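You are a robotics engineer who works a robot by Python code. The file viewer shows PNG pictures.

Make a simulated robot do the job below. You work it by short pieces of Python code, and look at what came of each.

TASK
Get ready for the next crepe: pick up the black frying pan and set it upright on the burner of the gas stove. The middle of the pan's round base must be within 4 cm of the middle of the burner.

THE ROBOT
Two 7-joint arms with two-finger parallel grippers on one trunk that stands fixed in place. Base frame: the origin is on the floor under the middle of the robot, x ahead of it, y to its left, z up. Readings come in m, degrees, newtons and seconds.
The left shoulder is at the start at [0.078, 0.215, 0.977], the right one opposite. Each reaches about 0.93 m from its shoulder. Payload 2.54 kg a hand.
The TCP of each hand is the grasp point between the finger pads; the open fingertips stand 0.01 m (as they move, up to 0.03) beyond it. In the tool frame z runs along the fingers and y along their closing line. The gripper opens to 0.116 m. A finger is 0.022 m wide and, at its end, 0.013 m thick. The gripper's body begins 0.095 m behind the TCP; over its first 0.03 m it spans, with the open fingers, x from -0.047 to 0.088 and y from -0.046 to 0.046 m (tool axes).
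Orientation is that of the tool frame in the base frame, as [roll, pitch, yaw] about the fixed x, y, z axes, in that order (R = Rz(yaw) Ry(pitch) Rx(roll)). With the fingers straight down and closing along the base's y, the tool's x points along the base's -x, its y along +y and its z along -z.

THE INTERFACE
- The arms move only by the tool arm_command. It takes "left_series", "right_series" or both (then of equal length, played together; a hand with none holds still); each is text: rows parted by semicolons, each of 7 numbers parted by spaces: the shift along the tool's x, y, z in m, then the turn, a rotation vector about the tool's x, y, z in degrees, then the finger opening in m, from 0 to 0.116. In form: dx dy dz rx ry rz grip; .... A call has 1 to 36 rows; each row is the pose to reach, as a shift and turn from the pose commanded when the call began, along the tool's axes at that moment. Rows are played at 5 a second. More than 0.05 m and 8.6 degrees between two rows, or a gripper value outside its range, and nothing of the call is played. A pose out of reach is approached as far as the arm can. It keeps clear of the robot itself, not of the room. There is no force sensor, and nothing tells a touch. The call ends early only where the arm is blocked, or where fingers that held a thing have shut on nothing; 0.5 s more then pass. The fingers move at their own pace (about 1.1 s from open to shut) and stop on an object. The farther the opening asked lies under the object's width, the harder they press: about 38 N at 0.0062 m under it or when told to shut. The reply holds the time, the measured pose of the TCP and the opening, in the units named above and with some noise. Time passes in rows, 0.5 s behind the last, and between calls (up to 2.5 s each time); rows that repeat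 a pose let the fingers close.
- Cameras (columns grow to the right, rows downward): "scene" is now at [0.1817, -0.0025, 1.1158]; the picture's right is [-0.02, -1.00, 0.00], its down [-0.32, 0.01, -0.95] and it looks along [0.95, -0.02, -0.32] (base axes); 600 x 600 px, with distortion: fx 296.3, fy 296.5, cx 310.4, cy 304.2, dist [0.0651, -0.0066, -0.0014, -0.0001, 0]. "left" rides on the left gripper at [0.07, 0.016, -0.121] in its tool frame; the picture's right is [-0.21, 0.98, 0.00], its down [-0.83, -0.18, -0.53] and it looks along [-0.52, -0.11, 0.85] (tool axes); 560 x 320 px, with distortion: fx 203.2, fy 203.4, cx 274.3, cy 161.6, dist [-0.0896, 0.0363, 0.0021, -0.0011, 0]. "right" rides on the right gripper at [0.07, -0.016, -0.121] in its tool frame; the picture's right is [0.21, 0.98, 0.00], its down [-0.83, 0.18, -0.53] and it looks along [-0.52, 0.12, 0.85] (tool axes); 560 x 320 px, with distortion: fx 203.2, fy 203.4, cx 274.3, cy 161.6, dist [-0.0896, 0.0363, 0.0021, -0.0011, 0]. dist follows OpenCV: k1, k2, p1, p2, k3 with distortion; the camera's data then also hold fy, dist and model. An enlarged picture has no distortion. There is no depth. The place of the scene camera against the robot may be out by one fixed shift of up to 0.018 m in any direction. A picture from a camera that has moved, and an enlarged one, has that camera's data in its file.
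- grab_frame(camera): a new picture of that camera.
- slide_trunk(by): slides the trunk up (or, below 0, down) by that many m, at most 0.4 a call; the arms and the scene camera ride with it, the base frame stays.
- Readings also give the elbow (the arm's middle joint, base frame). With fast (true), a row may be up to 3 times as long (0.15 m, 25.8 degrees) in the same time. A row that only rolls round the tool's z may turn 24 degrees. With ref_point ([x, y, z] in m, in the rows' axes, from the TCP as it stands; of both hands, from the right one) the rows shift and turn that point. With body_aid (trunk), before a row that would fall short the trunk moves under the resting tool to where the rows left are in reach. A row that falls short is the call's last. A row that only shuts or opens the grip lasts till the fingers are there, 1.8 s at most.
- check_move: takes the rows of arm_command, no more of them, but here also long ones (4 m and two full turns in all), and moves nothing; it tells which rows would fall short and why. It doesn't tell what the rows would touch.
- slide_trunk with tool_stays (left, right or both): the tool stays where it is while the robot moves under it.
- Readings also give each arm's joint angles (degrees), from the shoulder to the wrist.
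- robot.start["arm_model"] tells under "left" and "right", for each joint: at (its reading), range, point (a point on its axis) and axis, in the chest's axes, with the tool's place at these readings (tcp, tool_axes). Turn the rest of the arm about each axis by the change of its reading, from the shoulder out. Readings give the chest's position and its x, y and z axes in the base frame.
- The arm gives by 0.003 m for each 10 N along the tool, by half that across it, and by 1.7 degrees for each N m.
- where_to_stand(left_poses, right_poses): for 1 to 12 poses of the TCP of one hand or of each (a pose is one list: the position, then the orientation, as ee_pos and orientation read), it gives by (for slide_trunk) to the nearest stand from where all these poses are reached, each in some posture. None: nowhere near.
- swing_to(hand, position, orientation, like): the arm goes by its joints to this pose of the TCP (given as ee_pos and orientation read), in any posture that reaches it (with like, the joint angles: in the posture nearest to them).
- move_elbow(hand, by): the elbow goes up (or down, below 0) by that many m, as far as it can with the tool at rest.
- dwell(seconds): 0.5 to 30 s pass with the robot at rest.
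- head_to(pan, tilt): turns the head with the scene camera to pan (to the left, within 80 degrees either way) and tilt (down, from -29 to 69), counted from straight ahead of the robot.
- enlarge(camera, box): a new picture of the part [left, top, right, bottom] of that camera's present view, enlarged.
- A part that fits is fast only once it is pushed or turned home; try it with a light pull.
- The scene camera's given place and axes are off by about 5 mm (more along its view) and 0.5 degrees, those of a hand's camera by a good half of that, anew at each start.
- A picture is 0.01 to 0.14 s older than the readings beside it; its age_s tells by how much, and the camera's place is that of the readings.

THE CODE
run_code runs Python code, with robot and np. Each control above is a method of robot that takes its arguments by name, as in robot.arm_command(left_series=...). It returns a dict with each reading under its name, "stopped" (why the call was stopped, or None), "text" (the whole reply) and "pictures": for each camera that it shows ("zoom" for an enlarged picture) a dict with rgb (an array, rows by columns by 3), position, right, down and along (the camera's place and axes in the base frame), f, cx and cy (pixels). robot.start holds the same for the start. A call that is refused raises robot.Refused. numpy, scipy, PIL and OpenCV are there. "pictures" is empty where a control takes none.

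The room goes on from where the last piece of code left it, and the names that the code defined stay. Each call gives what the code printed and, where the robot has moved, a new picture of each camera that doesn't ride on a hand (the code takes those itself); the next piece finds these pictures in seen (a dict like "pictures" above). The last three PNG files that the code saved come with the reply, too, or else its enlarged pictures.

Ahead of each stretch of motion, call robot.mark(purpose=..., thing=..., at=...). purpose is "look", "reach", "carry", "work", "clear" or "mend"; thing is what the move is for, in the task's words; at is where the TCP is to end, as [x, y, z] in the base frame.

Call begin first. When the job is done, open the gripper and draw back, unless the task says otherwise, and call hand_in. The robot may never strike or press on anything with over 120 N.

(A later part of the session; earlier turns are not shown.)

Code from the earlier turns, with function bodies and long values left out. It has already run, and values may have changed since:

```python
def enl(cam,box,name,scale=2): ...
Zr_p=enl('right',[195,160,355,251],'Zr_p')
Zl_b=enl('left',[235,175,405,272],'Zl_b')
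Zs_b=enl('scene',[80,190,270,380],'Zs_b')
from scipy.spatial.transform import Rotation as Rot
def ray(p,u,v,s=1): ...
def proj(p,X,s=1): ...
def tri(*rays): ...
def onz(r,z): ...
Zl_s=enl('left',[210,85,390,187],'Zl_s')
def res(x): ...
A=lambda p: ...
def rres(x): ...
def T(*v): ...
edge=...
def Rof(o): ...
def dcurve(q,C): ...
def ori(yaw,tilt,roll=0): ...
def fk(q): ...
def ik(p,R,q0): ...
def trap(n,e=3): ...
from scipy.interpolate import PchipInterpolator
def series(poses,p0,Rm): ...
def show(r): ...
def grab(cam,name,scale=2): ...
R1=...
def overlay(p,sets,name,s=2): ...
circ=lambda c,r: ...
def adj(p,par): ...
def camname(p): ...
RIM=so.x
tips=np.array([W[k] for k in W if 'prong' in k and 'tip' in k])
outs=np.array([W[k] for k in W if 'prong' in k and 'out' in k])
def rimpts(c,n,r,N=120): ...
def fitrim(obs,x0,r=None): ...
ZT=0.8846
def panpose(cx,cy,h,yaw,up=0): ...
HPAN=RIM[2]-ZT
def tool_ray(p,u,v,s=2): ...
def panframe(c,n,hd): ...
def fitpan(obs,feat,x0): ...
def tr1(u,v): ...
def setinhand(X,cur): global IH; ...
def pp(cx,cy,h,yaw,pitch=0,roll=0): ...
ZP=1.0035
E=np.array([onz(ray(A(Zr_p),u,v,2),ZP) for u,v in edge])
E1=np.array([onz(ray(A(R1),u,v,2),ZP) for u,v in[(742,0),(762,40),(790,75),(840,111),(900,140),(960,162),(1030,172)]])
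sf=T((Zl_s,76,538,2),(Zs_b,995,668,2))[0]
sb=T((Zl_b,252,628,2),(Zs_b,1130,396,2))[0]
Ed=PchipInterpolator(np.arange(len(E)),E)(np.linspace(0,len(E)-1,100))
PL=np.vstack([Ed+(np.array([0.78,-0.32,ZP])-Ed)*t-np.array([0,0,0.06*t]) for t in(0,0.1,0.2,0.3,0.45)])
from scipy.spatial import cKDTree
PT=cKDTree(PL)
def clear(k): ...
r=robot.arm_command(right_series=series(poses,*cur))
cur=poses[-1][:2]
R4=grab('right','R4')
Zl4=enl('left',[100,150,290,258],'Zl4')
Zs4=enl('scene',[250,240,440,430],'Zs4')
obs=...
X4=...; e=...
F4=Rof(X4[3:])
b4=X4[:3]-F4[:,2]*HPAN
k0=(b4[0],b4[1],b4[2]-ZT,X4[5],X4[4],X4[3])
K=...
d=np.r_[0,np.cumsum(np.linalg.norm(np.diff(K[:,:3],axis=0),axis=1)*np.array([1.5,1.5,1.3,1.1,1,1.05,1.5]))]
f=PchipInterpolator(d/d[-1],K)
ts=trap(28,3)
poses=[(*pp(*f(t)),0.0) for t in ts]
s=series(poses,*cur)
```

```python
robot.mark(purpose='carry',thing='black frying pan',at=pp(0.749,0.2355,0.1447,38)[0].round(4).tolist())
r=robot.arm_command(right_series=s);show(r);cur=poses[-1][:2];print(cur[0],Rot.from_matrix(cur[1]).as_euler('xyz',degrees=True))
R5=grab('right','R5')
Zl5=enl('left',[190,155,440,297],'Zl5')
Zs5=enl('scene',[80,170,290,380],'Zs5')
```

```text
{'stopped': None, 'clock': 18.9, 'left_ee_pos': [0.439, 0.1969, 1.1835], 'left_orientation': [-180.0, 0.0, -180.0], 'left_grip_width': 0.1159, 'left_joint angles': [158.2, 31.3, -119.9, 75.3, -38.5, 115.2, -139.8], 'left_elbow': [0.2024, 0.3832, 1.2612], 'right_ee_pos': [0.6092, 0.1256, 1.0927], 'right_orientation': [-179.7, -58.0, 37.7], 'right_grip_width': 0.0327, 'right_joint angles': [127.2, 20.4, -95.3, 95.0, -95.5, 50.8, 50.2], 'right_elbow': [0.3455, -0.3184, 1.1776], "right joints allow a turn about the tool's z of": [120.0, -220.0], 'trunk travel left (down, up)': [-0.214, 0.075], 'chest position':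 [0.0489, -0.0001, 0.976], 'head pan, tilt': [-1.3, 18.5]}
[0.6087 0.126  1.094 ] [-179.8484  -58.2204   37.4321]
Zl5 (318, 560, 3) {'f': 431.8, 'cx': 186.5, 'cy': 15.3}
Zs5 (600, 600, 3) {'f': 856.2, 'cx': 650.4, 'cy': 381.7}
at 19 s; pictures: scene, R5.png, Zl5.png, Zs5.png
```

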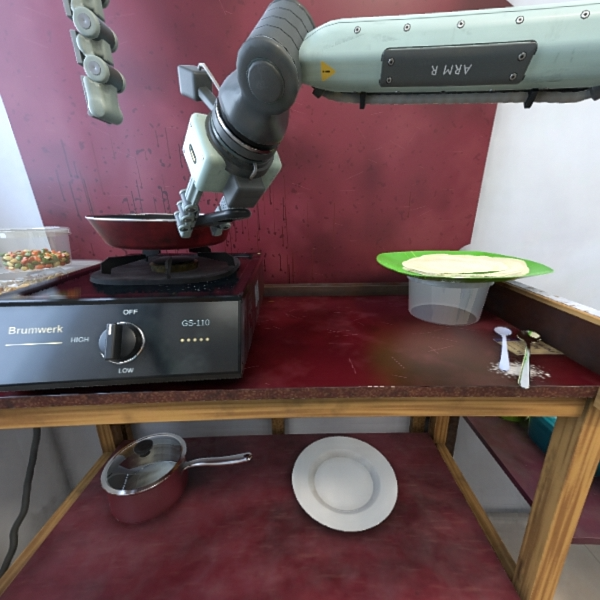

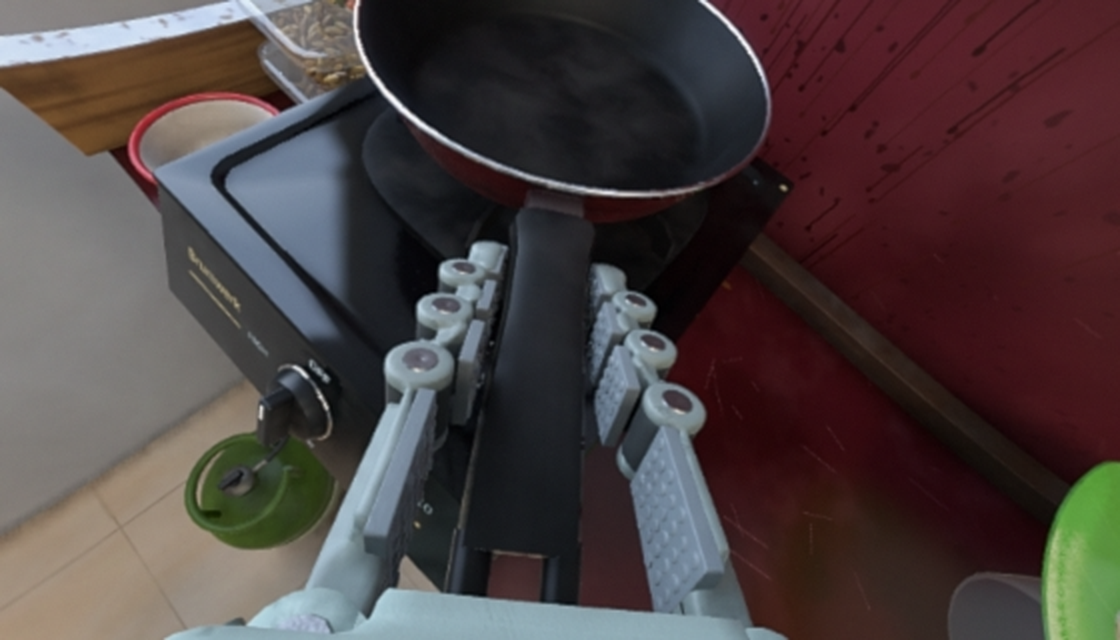

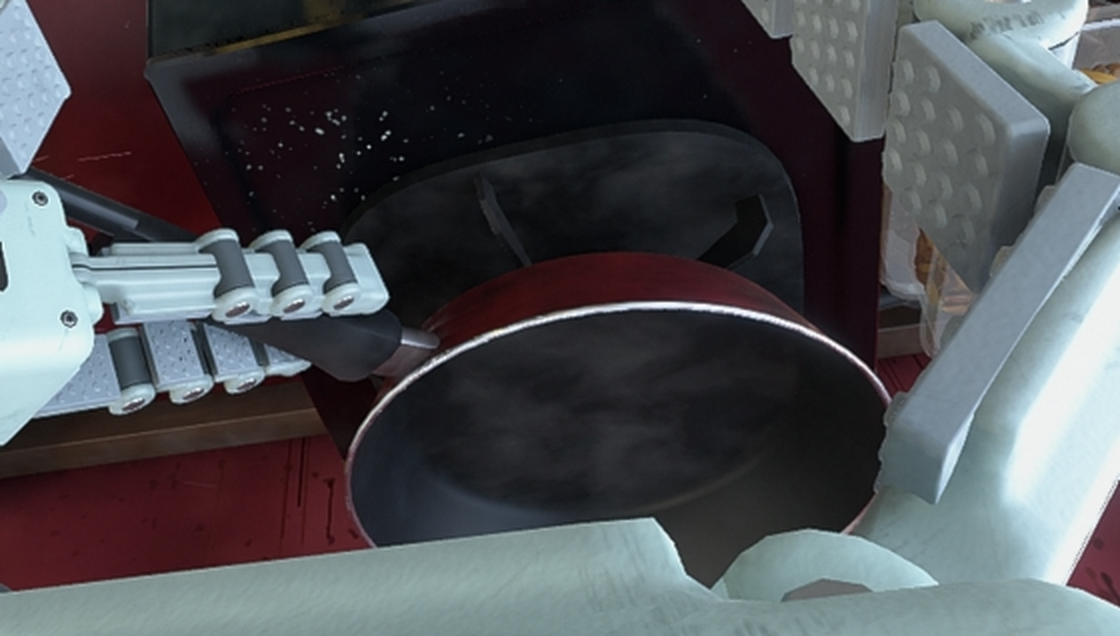

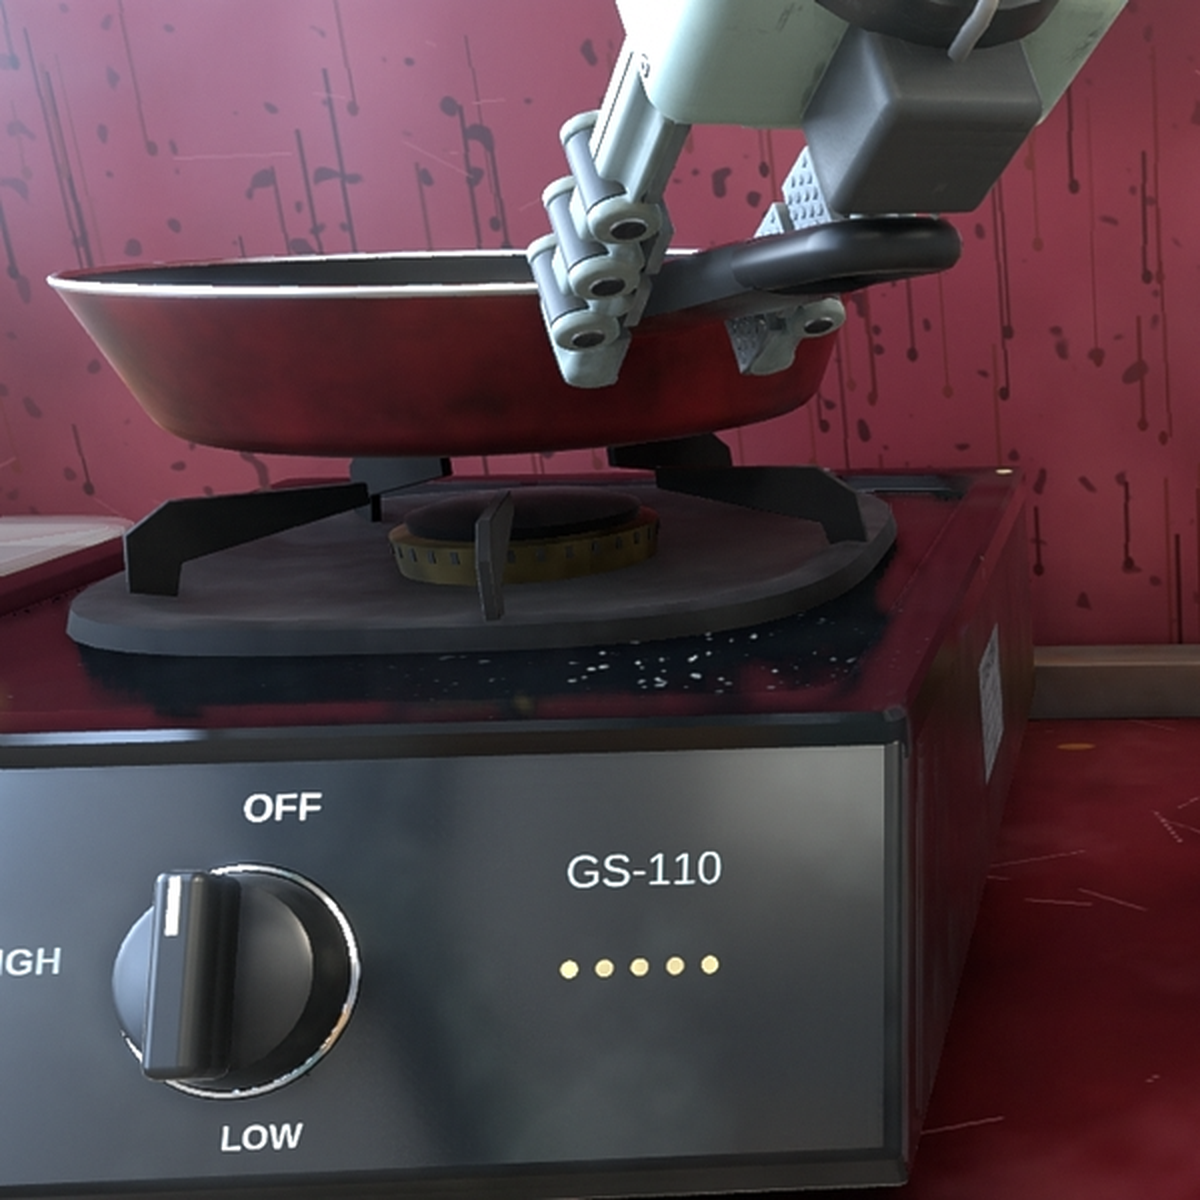

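```python
obs=[(R5,2,[(358,15),(362,55),(388,97),(435,135),(490,163),(550,184),(620,193),(680,190),(735,170),(765,135),(769,95),(745,47),(710,7)]),
(Zl5,2,[(370,543),(349,490),(357,440),(395,390),(450,352),(520,324),(590,308),(660,305),(730,310),(800,329),(855,360),(886,397),(850,528)]),
(Zs5,2,[(50,281),(100,288),(200,291),(300,292),(400,291),(520,289),(150,265),(250,259),(400,254),(520,252),(690,250)])]
X5,e=fitpan(obs,[('hcornL',R5,465,548),('hcornR',R5,578,557),('rootL',R5,511,228),('rootR',R5,594,234)],np.r_[0.749,0.2355,1.095,0,0,38]);print(X5,e)
x5,e=fitrim(obs[1:],np.r_[X5[:3],0,0]);print(x5,e)
F5=Rof(X5[3:]);b5=X5[:3]-F5[:,2]*HPAN;print(b5)
BUR=np.array([0.7491,0.2355,1.0292])
overlay(A(Zs5),[(rimpts(X5[:3],F5[:,2],RIM[3]),(0,255,0)),(rimpts(b5,F5[:,2],0.085),(255,255,0)),(np.vstack([tips,outs]),(0,255,255))],'o5')
```

```text
[ 0.7482  0.2351  1.094  -0.4961 -0.1702 38.8982] 0.00323774035022531
[ 0.7462  0.2354  1.094  -0.0058 -0.0036] 0.0007565209363799234
[0.7486 0.2349 1.0456]
at 19 s; pictures: o5.png
```

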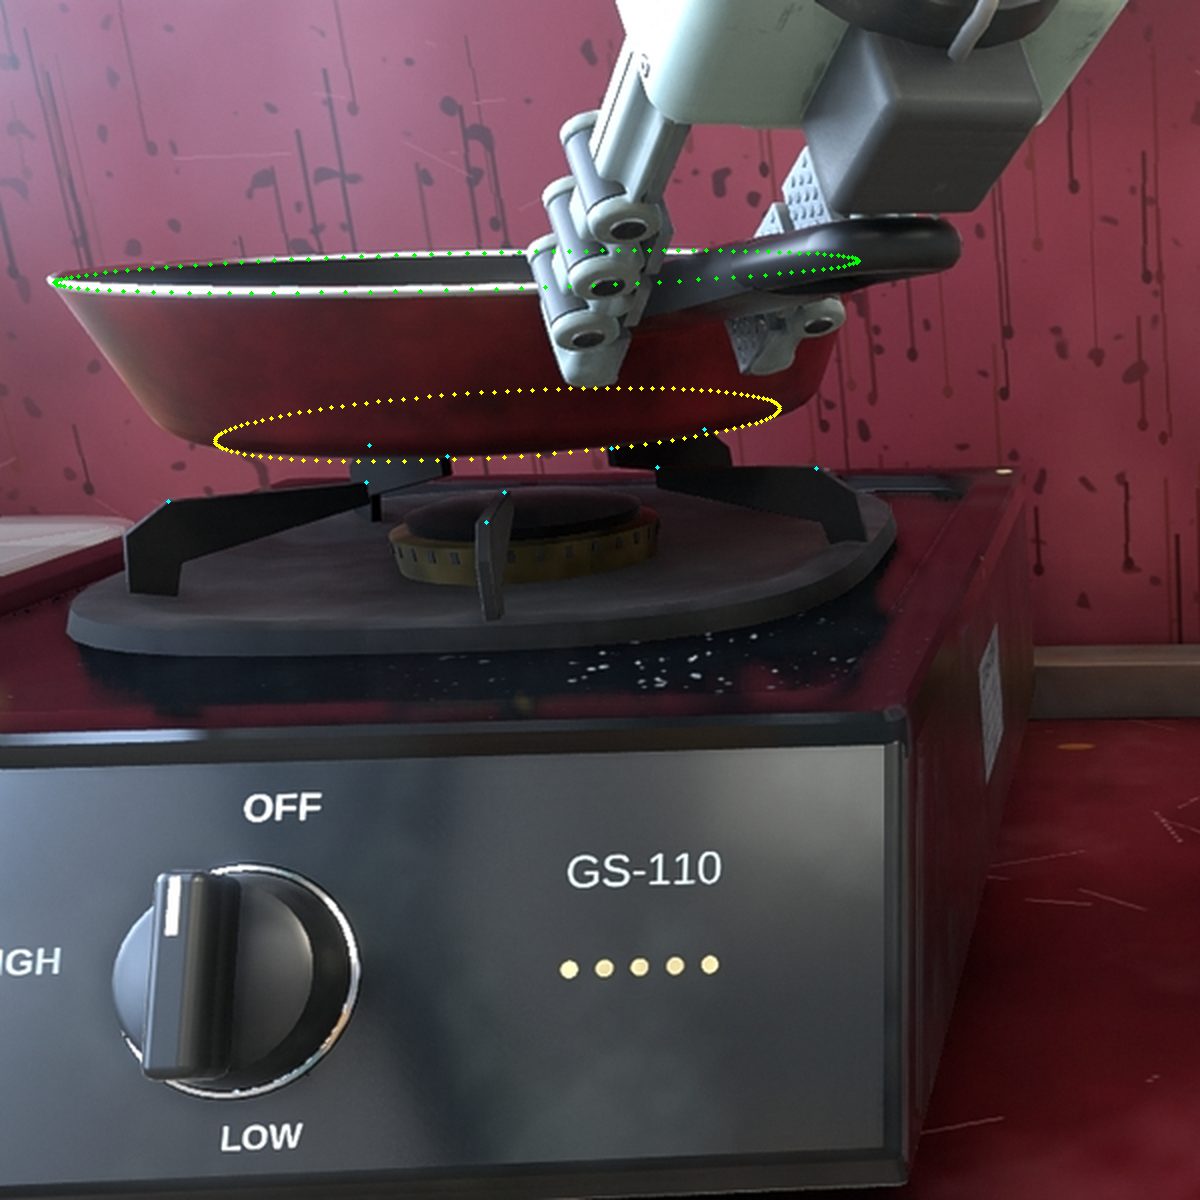

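```python
dv=np.array([0.002,0.0003,-0.019])
poses=[(cur[0]+dv*t,cur[1],0.0) for t in (0.2,0.5,0.78,0.93,1.0)]
robot.mark(purpose='carry',thing='black frying pan',at=poses[-1][0].round(4).tolist())
r=robot.arm_command(right_series=series(poses,*cur));show(r);cur=poses[-1][:2];print(cur[0])
R6=grab('right','R6')
Zs6=enl('scene',[80,170,290,380],'Zs6')
```

```text
5 rows, max step [0.0057 0.    ]
{'stopped': None, 'clock': 20.2, 'left_ee_pos': [0.4388, 0.1968, 1.1836], 'left_orientation': [-180.0, 0.0, -180.0], 'left_grip_width': 0.1159, 'left_joint angles': [158.2, 31.3, -119.9, 75.3, -38.5, 115.2, -139.8], 'left_elbow': [0.2024, 0.3832, 1.2612], 'right_ee_pos': [0.6096, 0.125, 1.077], 'right_orientation': [-179.3, -58.9, 37.2], 'right_grip_width': 0.0327, 'right_joint angles': [125.9, 21.1, -96.3, 97.5, -99.6, 49.1, 53.8], 'right_elbow': [0.3516, -0.3219, 1.1709], "right joints allow a turn about the tool's z of": [120.0, -220.0], 'trunk travel left (down, up)': [-0.214, 0.075], 'chest position': [0.0487, -0.0001, 0.9761], 'head pan, tilt': [-1.3, 18.5]}
[0.6107 0.1263 1.075 ]
Zs6 (600, 600, 3) {'f': 856.2, 'cx': 650.4, 'cy': 381.7}
at 20 s; pictures: scene, R6.png, Zs6.png
```

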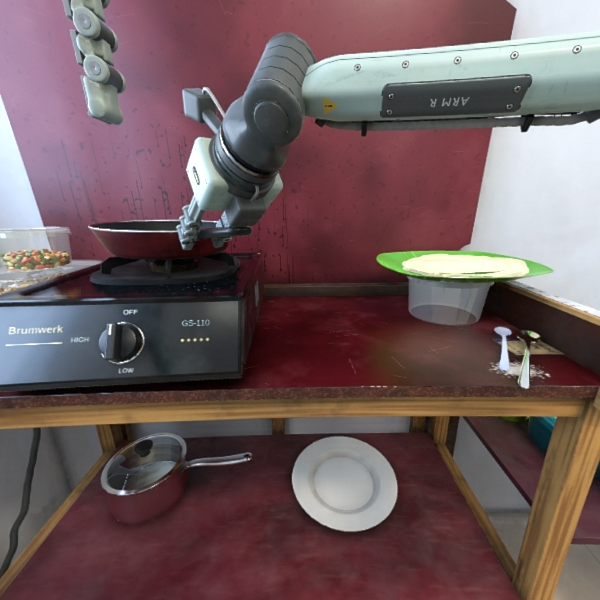

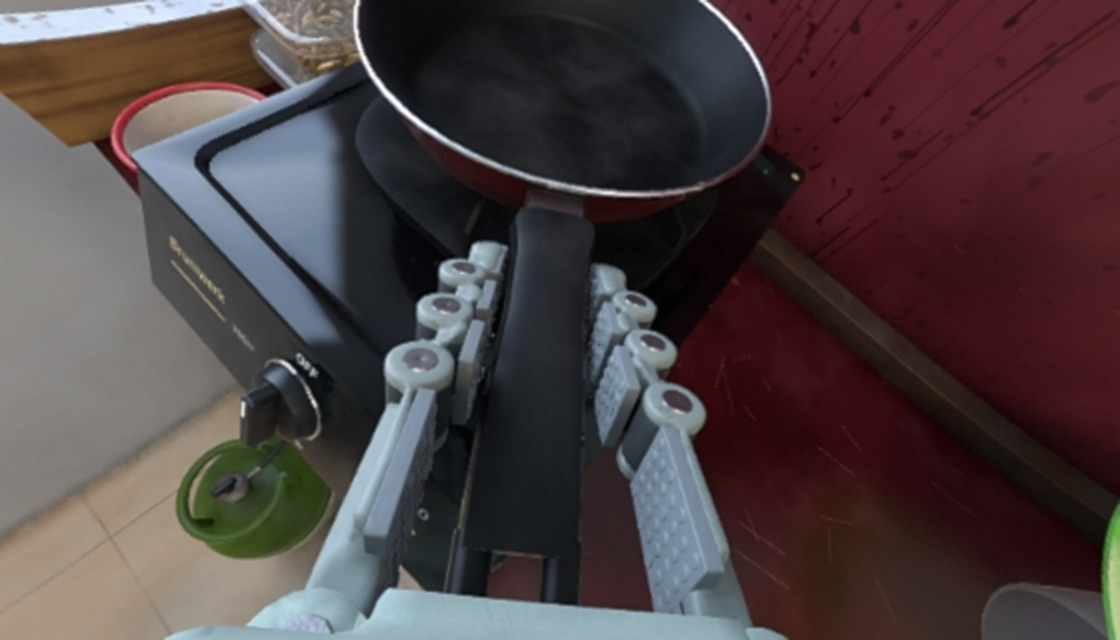

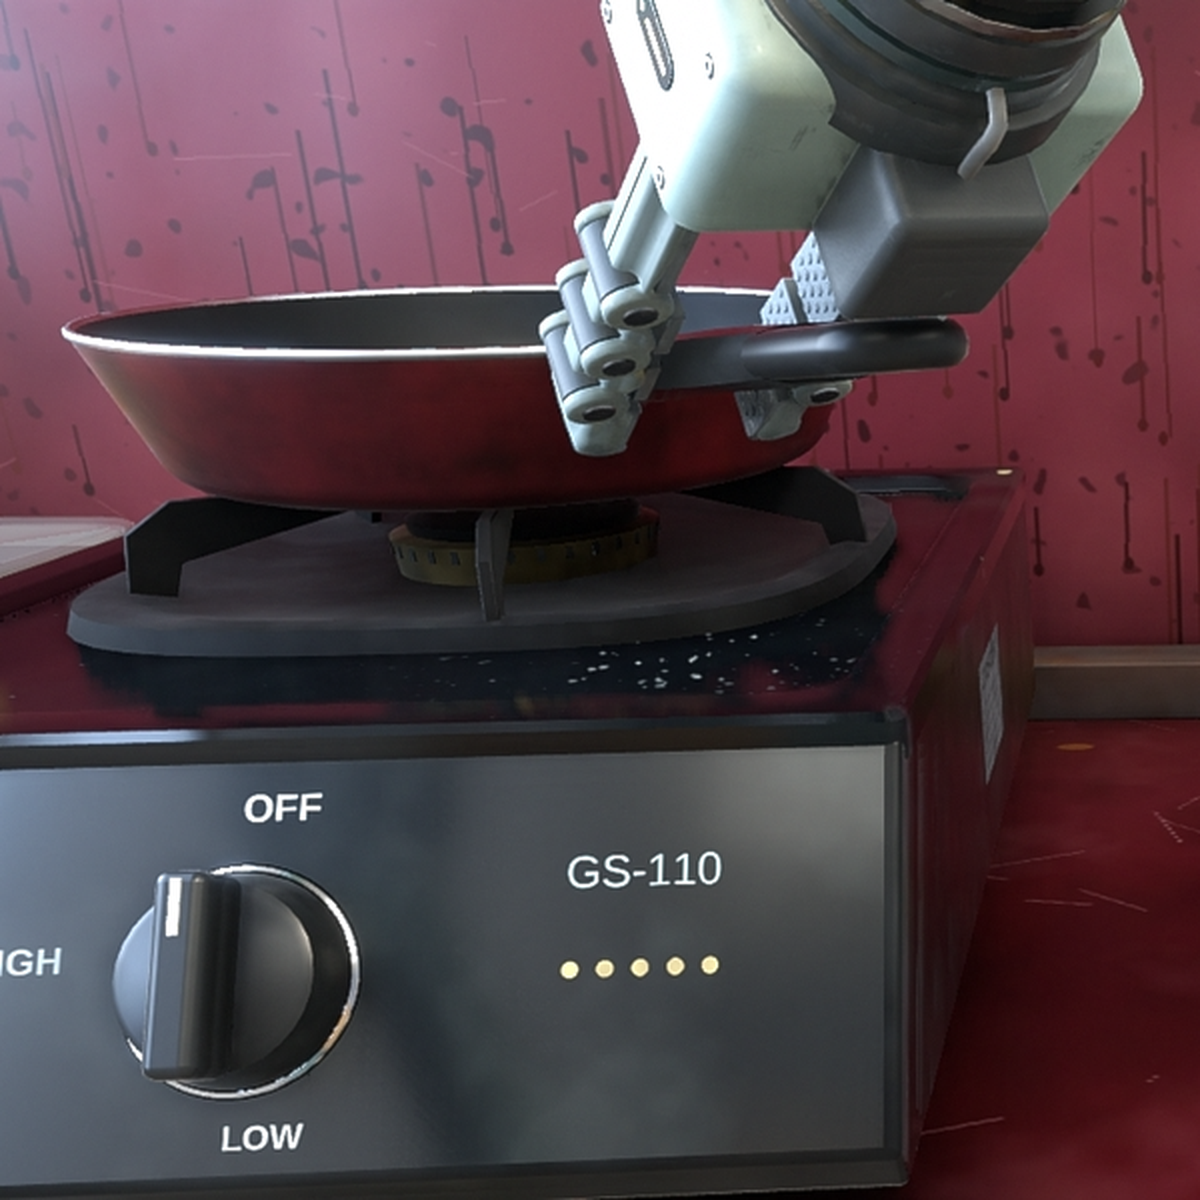

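```python
Pf=np.array([0.52,-0.03,1.19])
zt=cur[1][:,2]
Kp=np.array([cur[0],cur[0]-0.025*zt+[0,0,0.018],cur[0]-0.06*zt+[0,0,0.04],Pf])
f=PchipInterpolator([0,0.2,0.44,1],Kp)
poses=[(cur[0],cur[1],0.07)]+[(f(t),cur[1],0.07+0.046*min(1,t/0.7)) for t in trap(10,2)]
s=series(poses,*cur);c=robot.check_move(right_series=s)['text'];print(c)
if 'every row' in c:
    robot.mark(purpose='clear',thing='black frying pan',at=Pf.tolist())
    r=robot.arm_command(right_series=s);show(r);cur=poses[-1][:2]
    R7=grab('right','R7')
    Zl7=enl('left',[190,155,440,297],'Zl7')
    Zs7=enl('scene',[80,170,290,380],'Zs7')
```

```text
11 rows, max step [0.0355 0.    ]
every row is in reach
{'stopped': None, 'clock': 24.1, 'left_ee_pos': [0.4386, 0.1967, 1.1838], 'left_orientation': [-180.0, 0.0, -180.0], 'left_grip_width': 0.1159, 'left_joint angles': [158.2, 31.4, -119.9, 75.5, -38.5, 115.1, -139.7], 'left_elbow': [0.2017, 0.3825, 1.2566], 'right_ee_pos': [0.5177, -0.0303, 1.1908], 'right_orientation': [-179.6, -58.4, 37.1], 'right_grip_width': 0.1155, 'right_joint angles': [136.6, 44.4, -85.7, 107.1, -78.2, 64.0, 37.4], 'right_elbow': [0.2574, -0.4446, 1.1724], "right joints allow a turn about the tool's z of": [150.0, -210.0], 'trunk travel left (down, up)': [-0.214, 0.075], 'chest position': [0.0485, -0.0002, 0.9768], 'head pan, tilt': [-1.3, 18.5]}
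Zl7 (318, 560, 3) {'f': 431.8, 'cx': 186.5, 'cy': 15.3}
Zs7 (600, 600, 3) {'f': 856.2, 'cx': 650.4, 'cy': 381.7}
at 24 s; pictures: scene, R7.png, Zl7.png, Zs7.png
```

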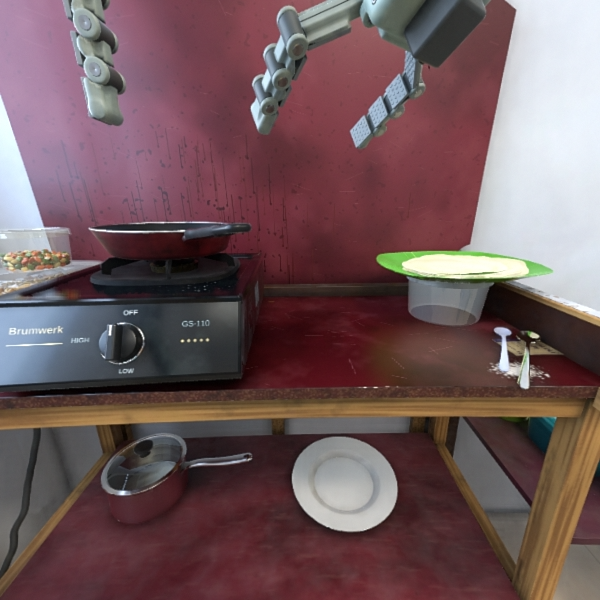

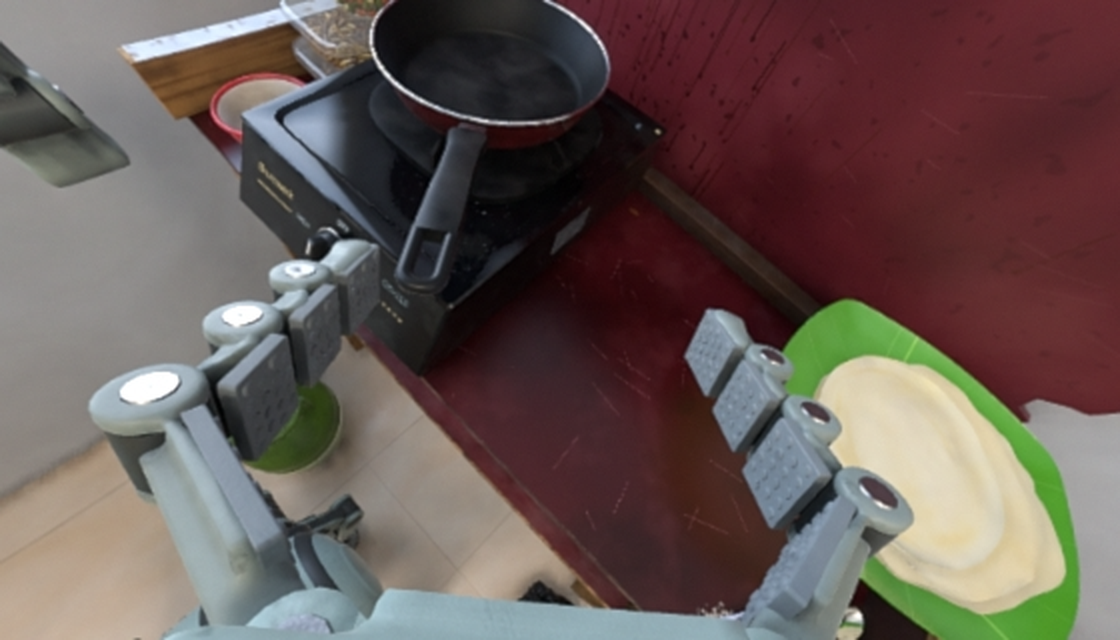

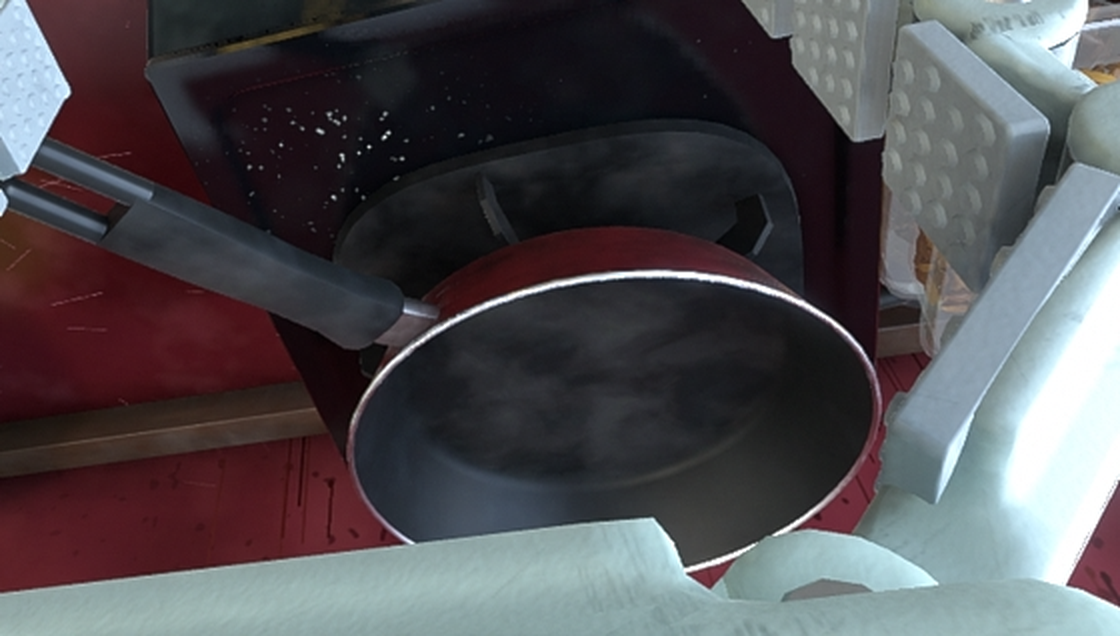

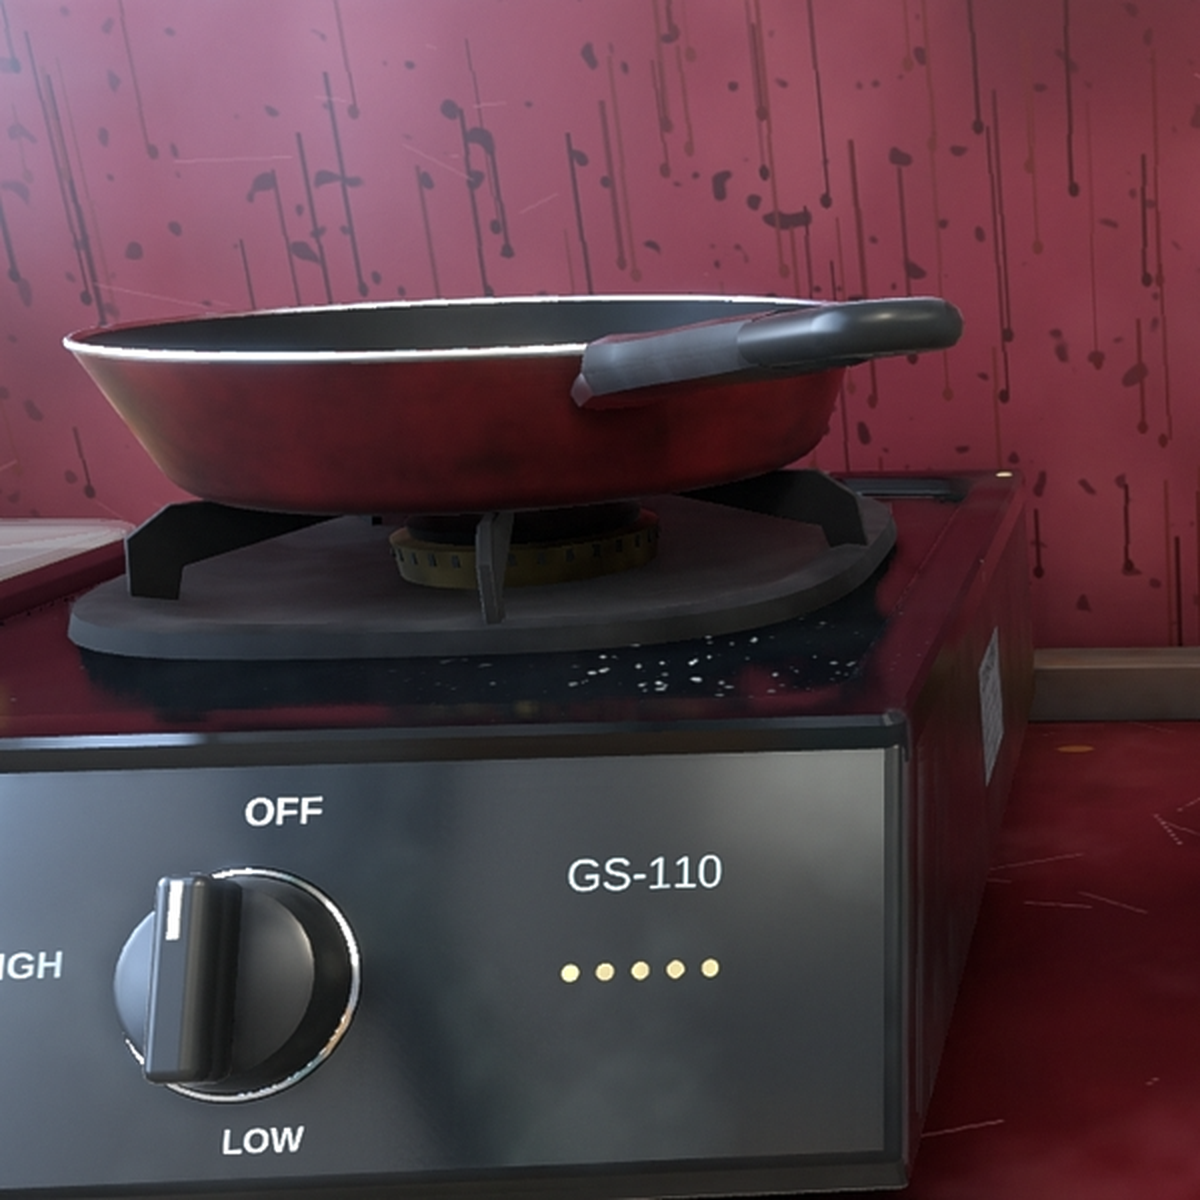

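```python
obs=[(Zl7,2,[(410,541),(372,505),(352,450),(368,395),(420,341),(490,304),(560,284),(640,274),(720,279),(790,299),(850,340),(877,400),(862,460),(815,512),(750,548),(690,569)]),
(Zs7,2,[(66,342),(110,352),(200,356),(300,357),(400,356),(500,353),(580,349),(150,321),(250,311),(350,305),(450,301),(550,298),(650,298),(750,299)])]
x7,e=fitrim(obs,np.r_[0.749,0.235,1.078,0,0])
print(x7,e,'offset',np.linalg.norm(x7[:2]-BUR[:2]),'tilt',np.degrees(np.hypot(*x7[3:])),'base over prongs',x7[2]-HPAN-BUR[2])
```

```text
[ 0.7495  0.235   1.078  -0.0013 -0.0019] 0.0012481150479375315 offset 0.0006298700095414116 tilt 0.13209266800616676 base over prongs 0.00037395289176034296
at 24 s; pictures: none, as the robot has not moved
```

Request:
hand_in()

```text
Handed in.
```

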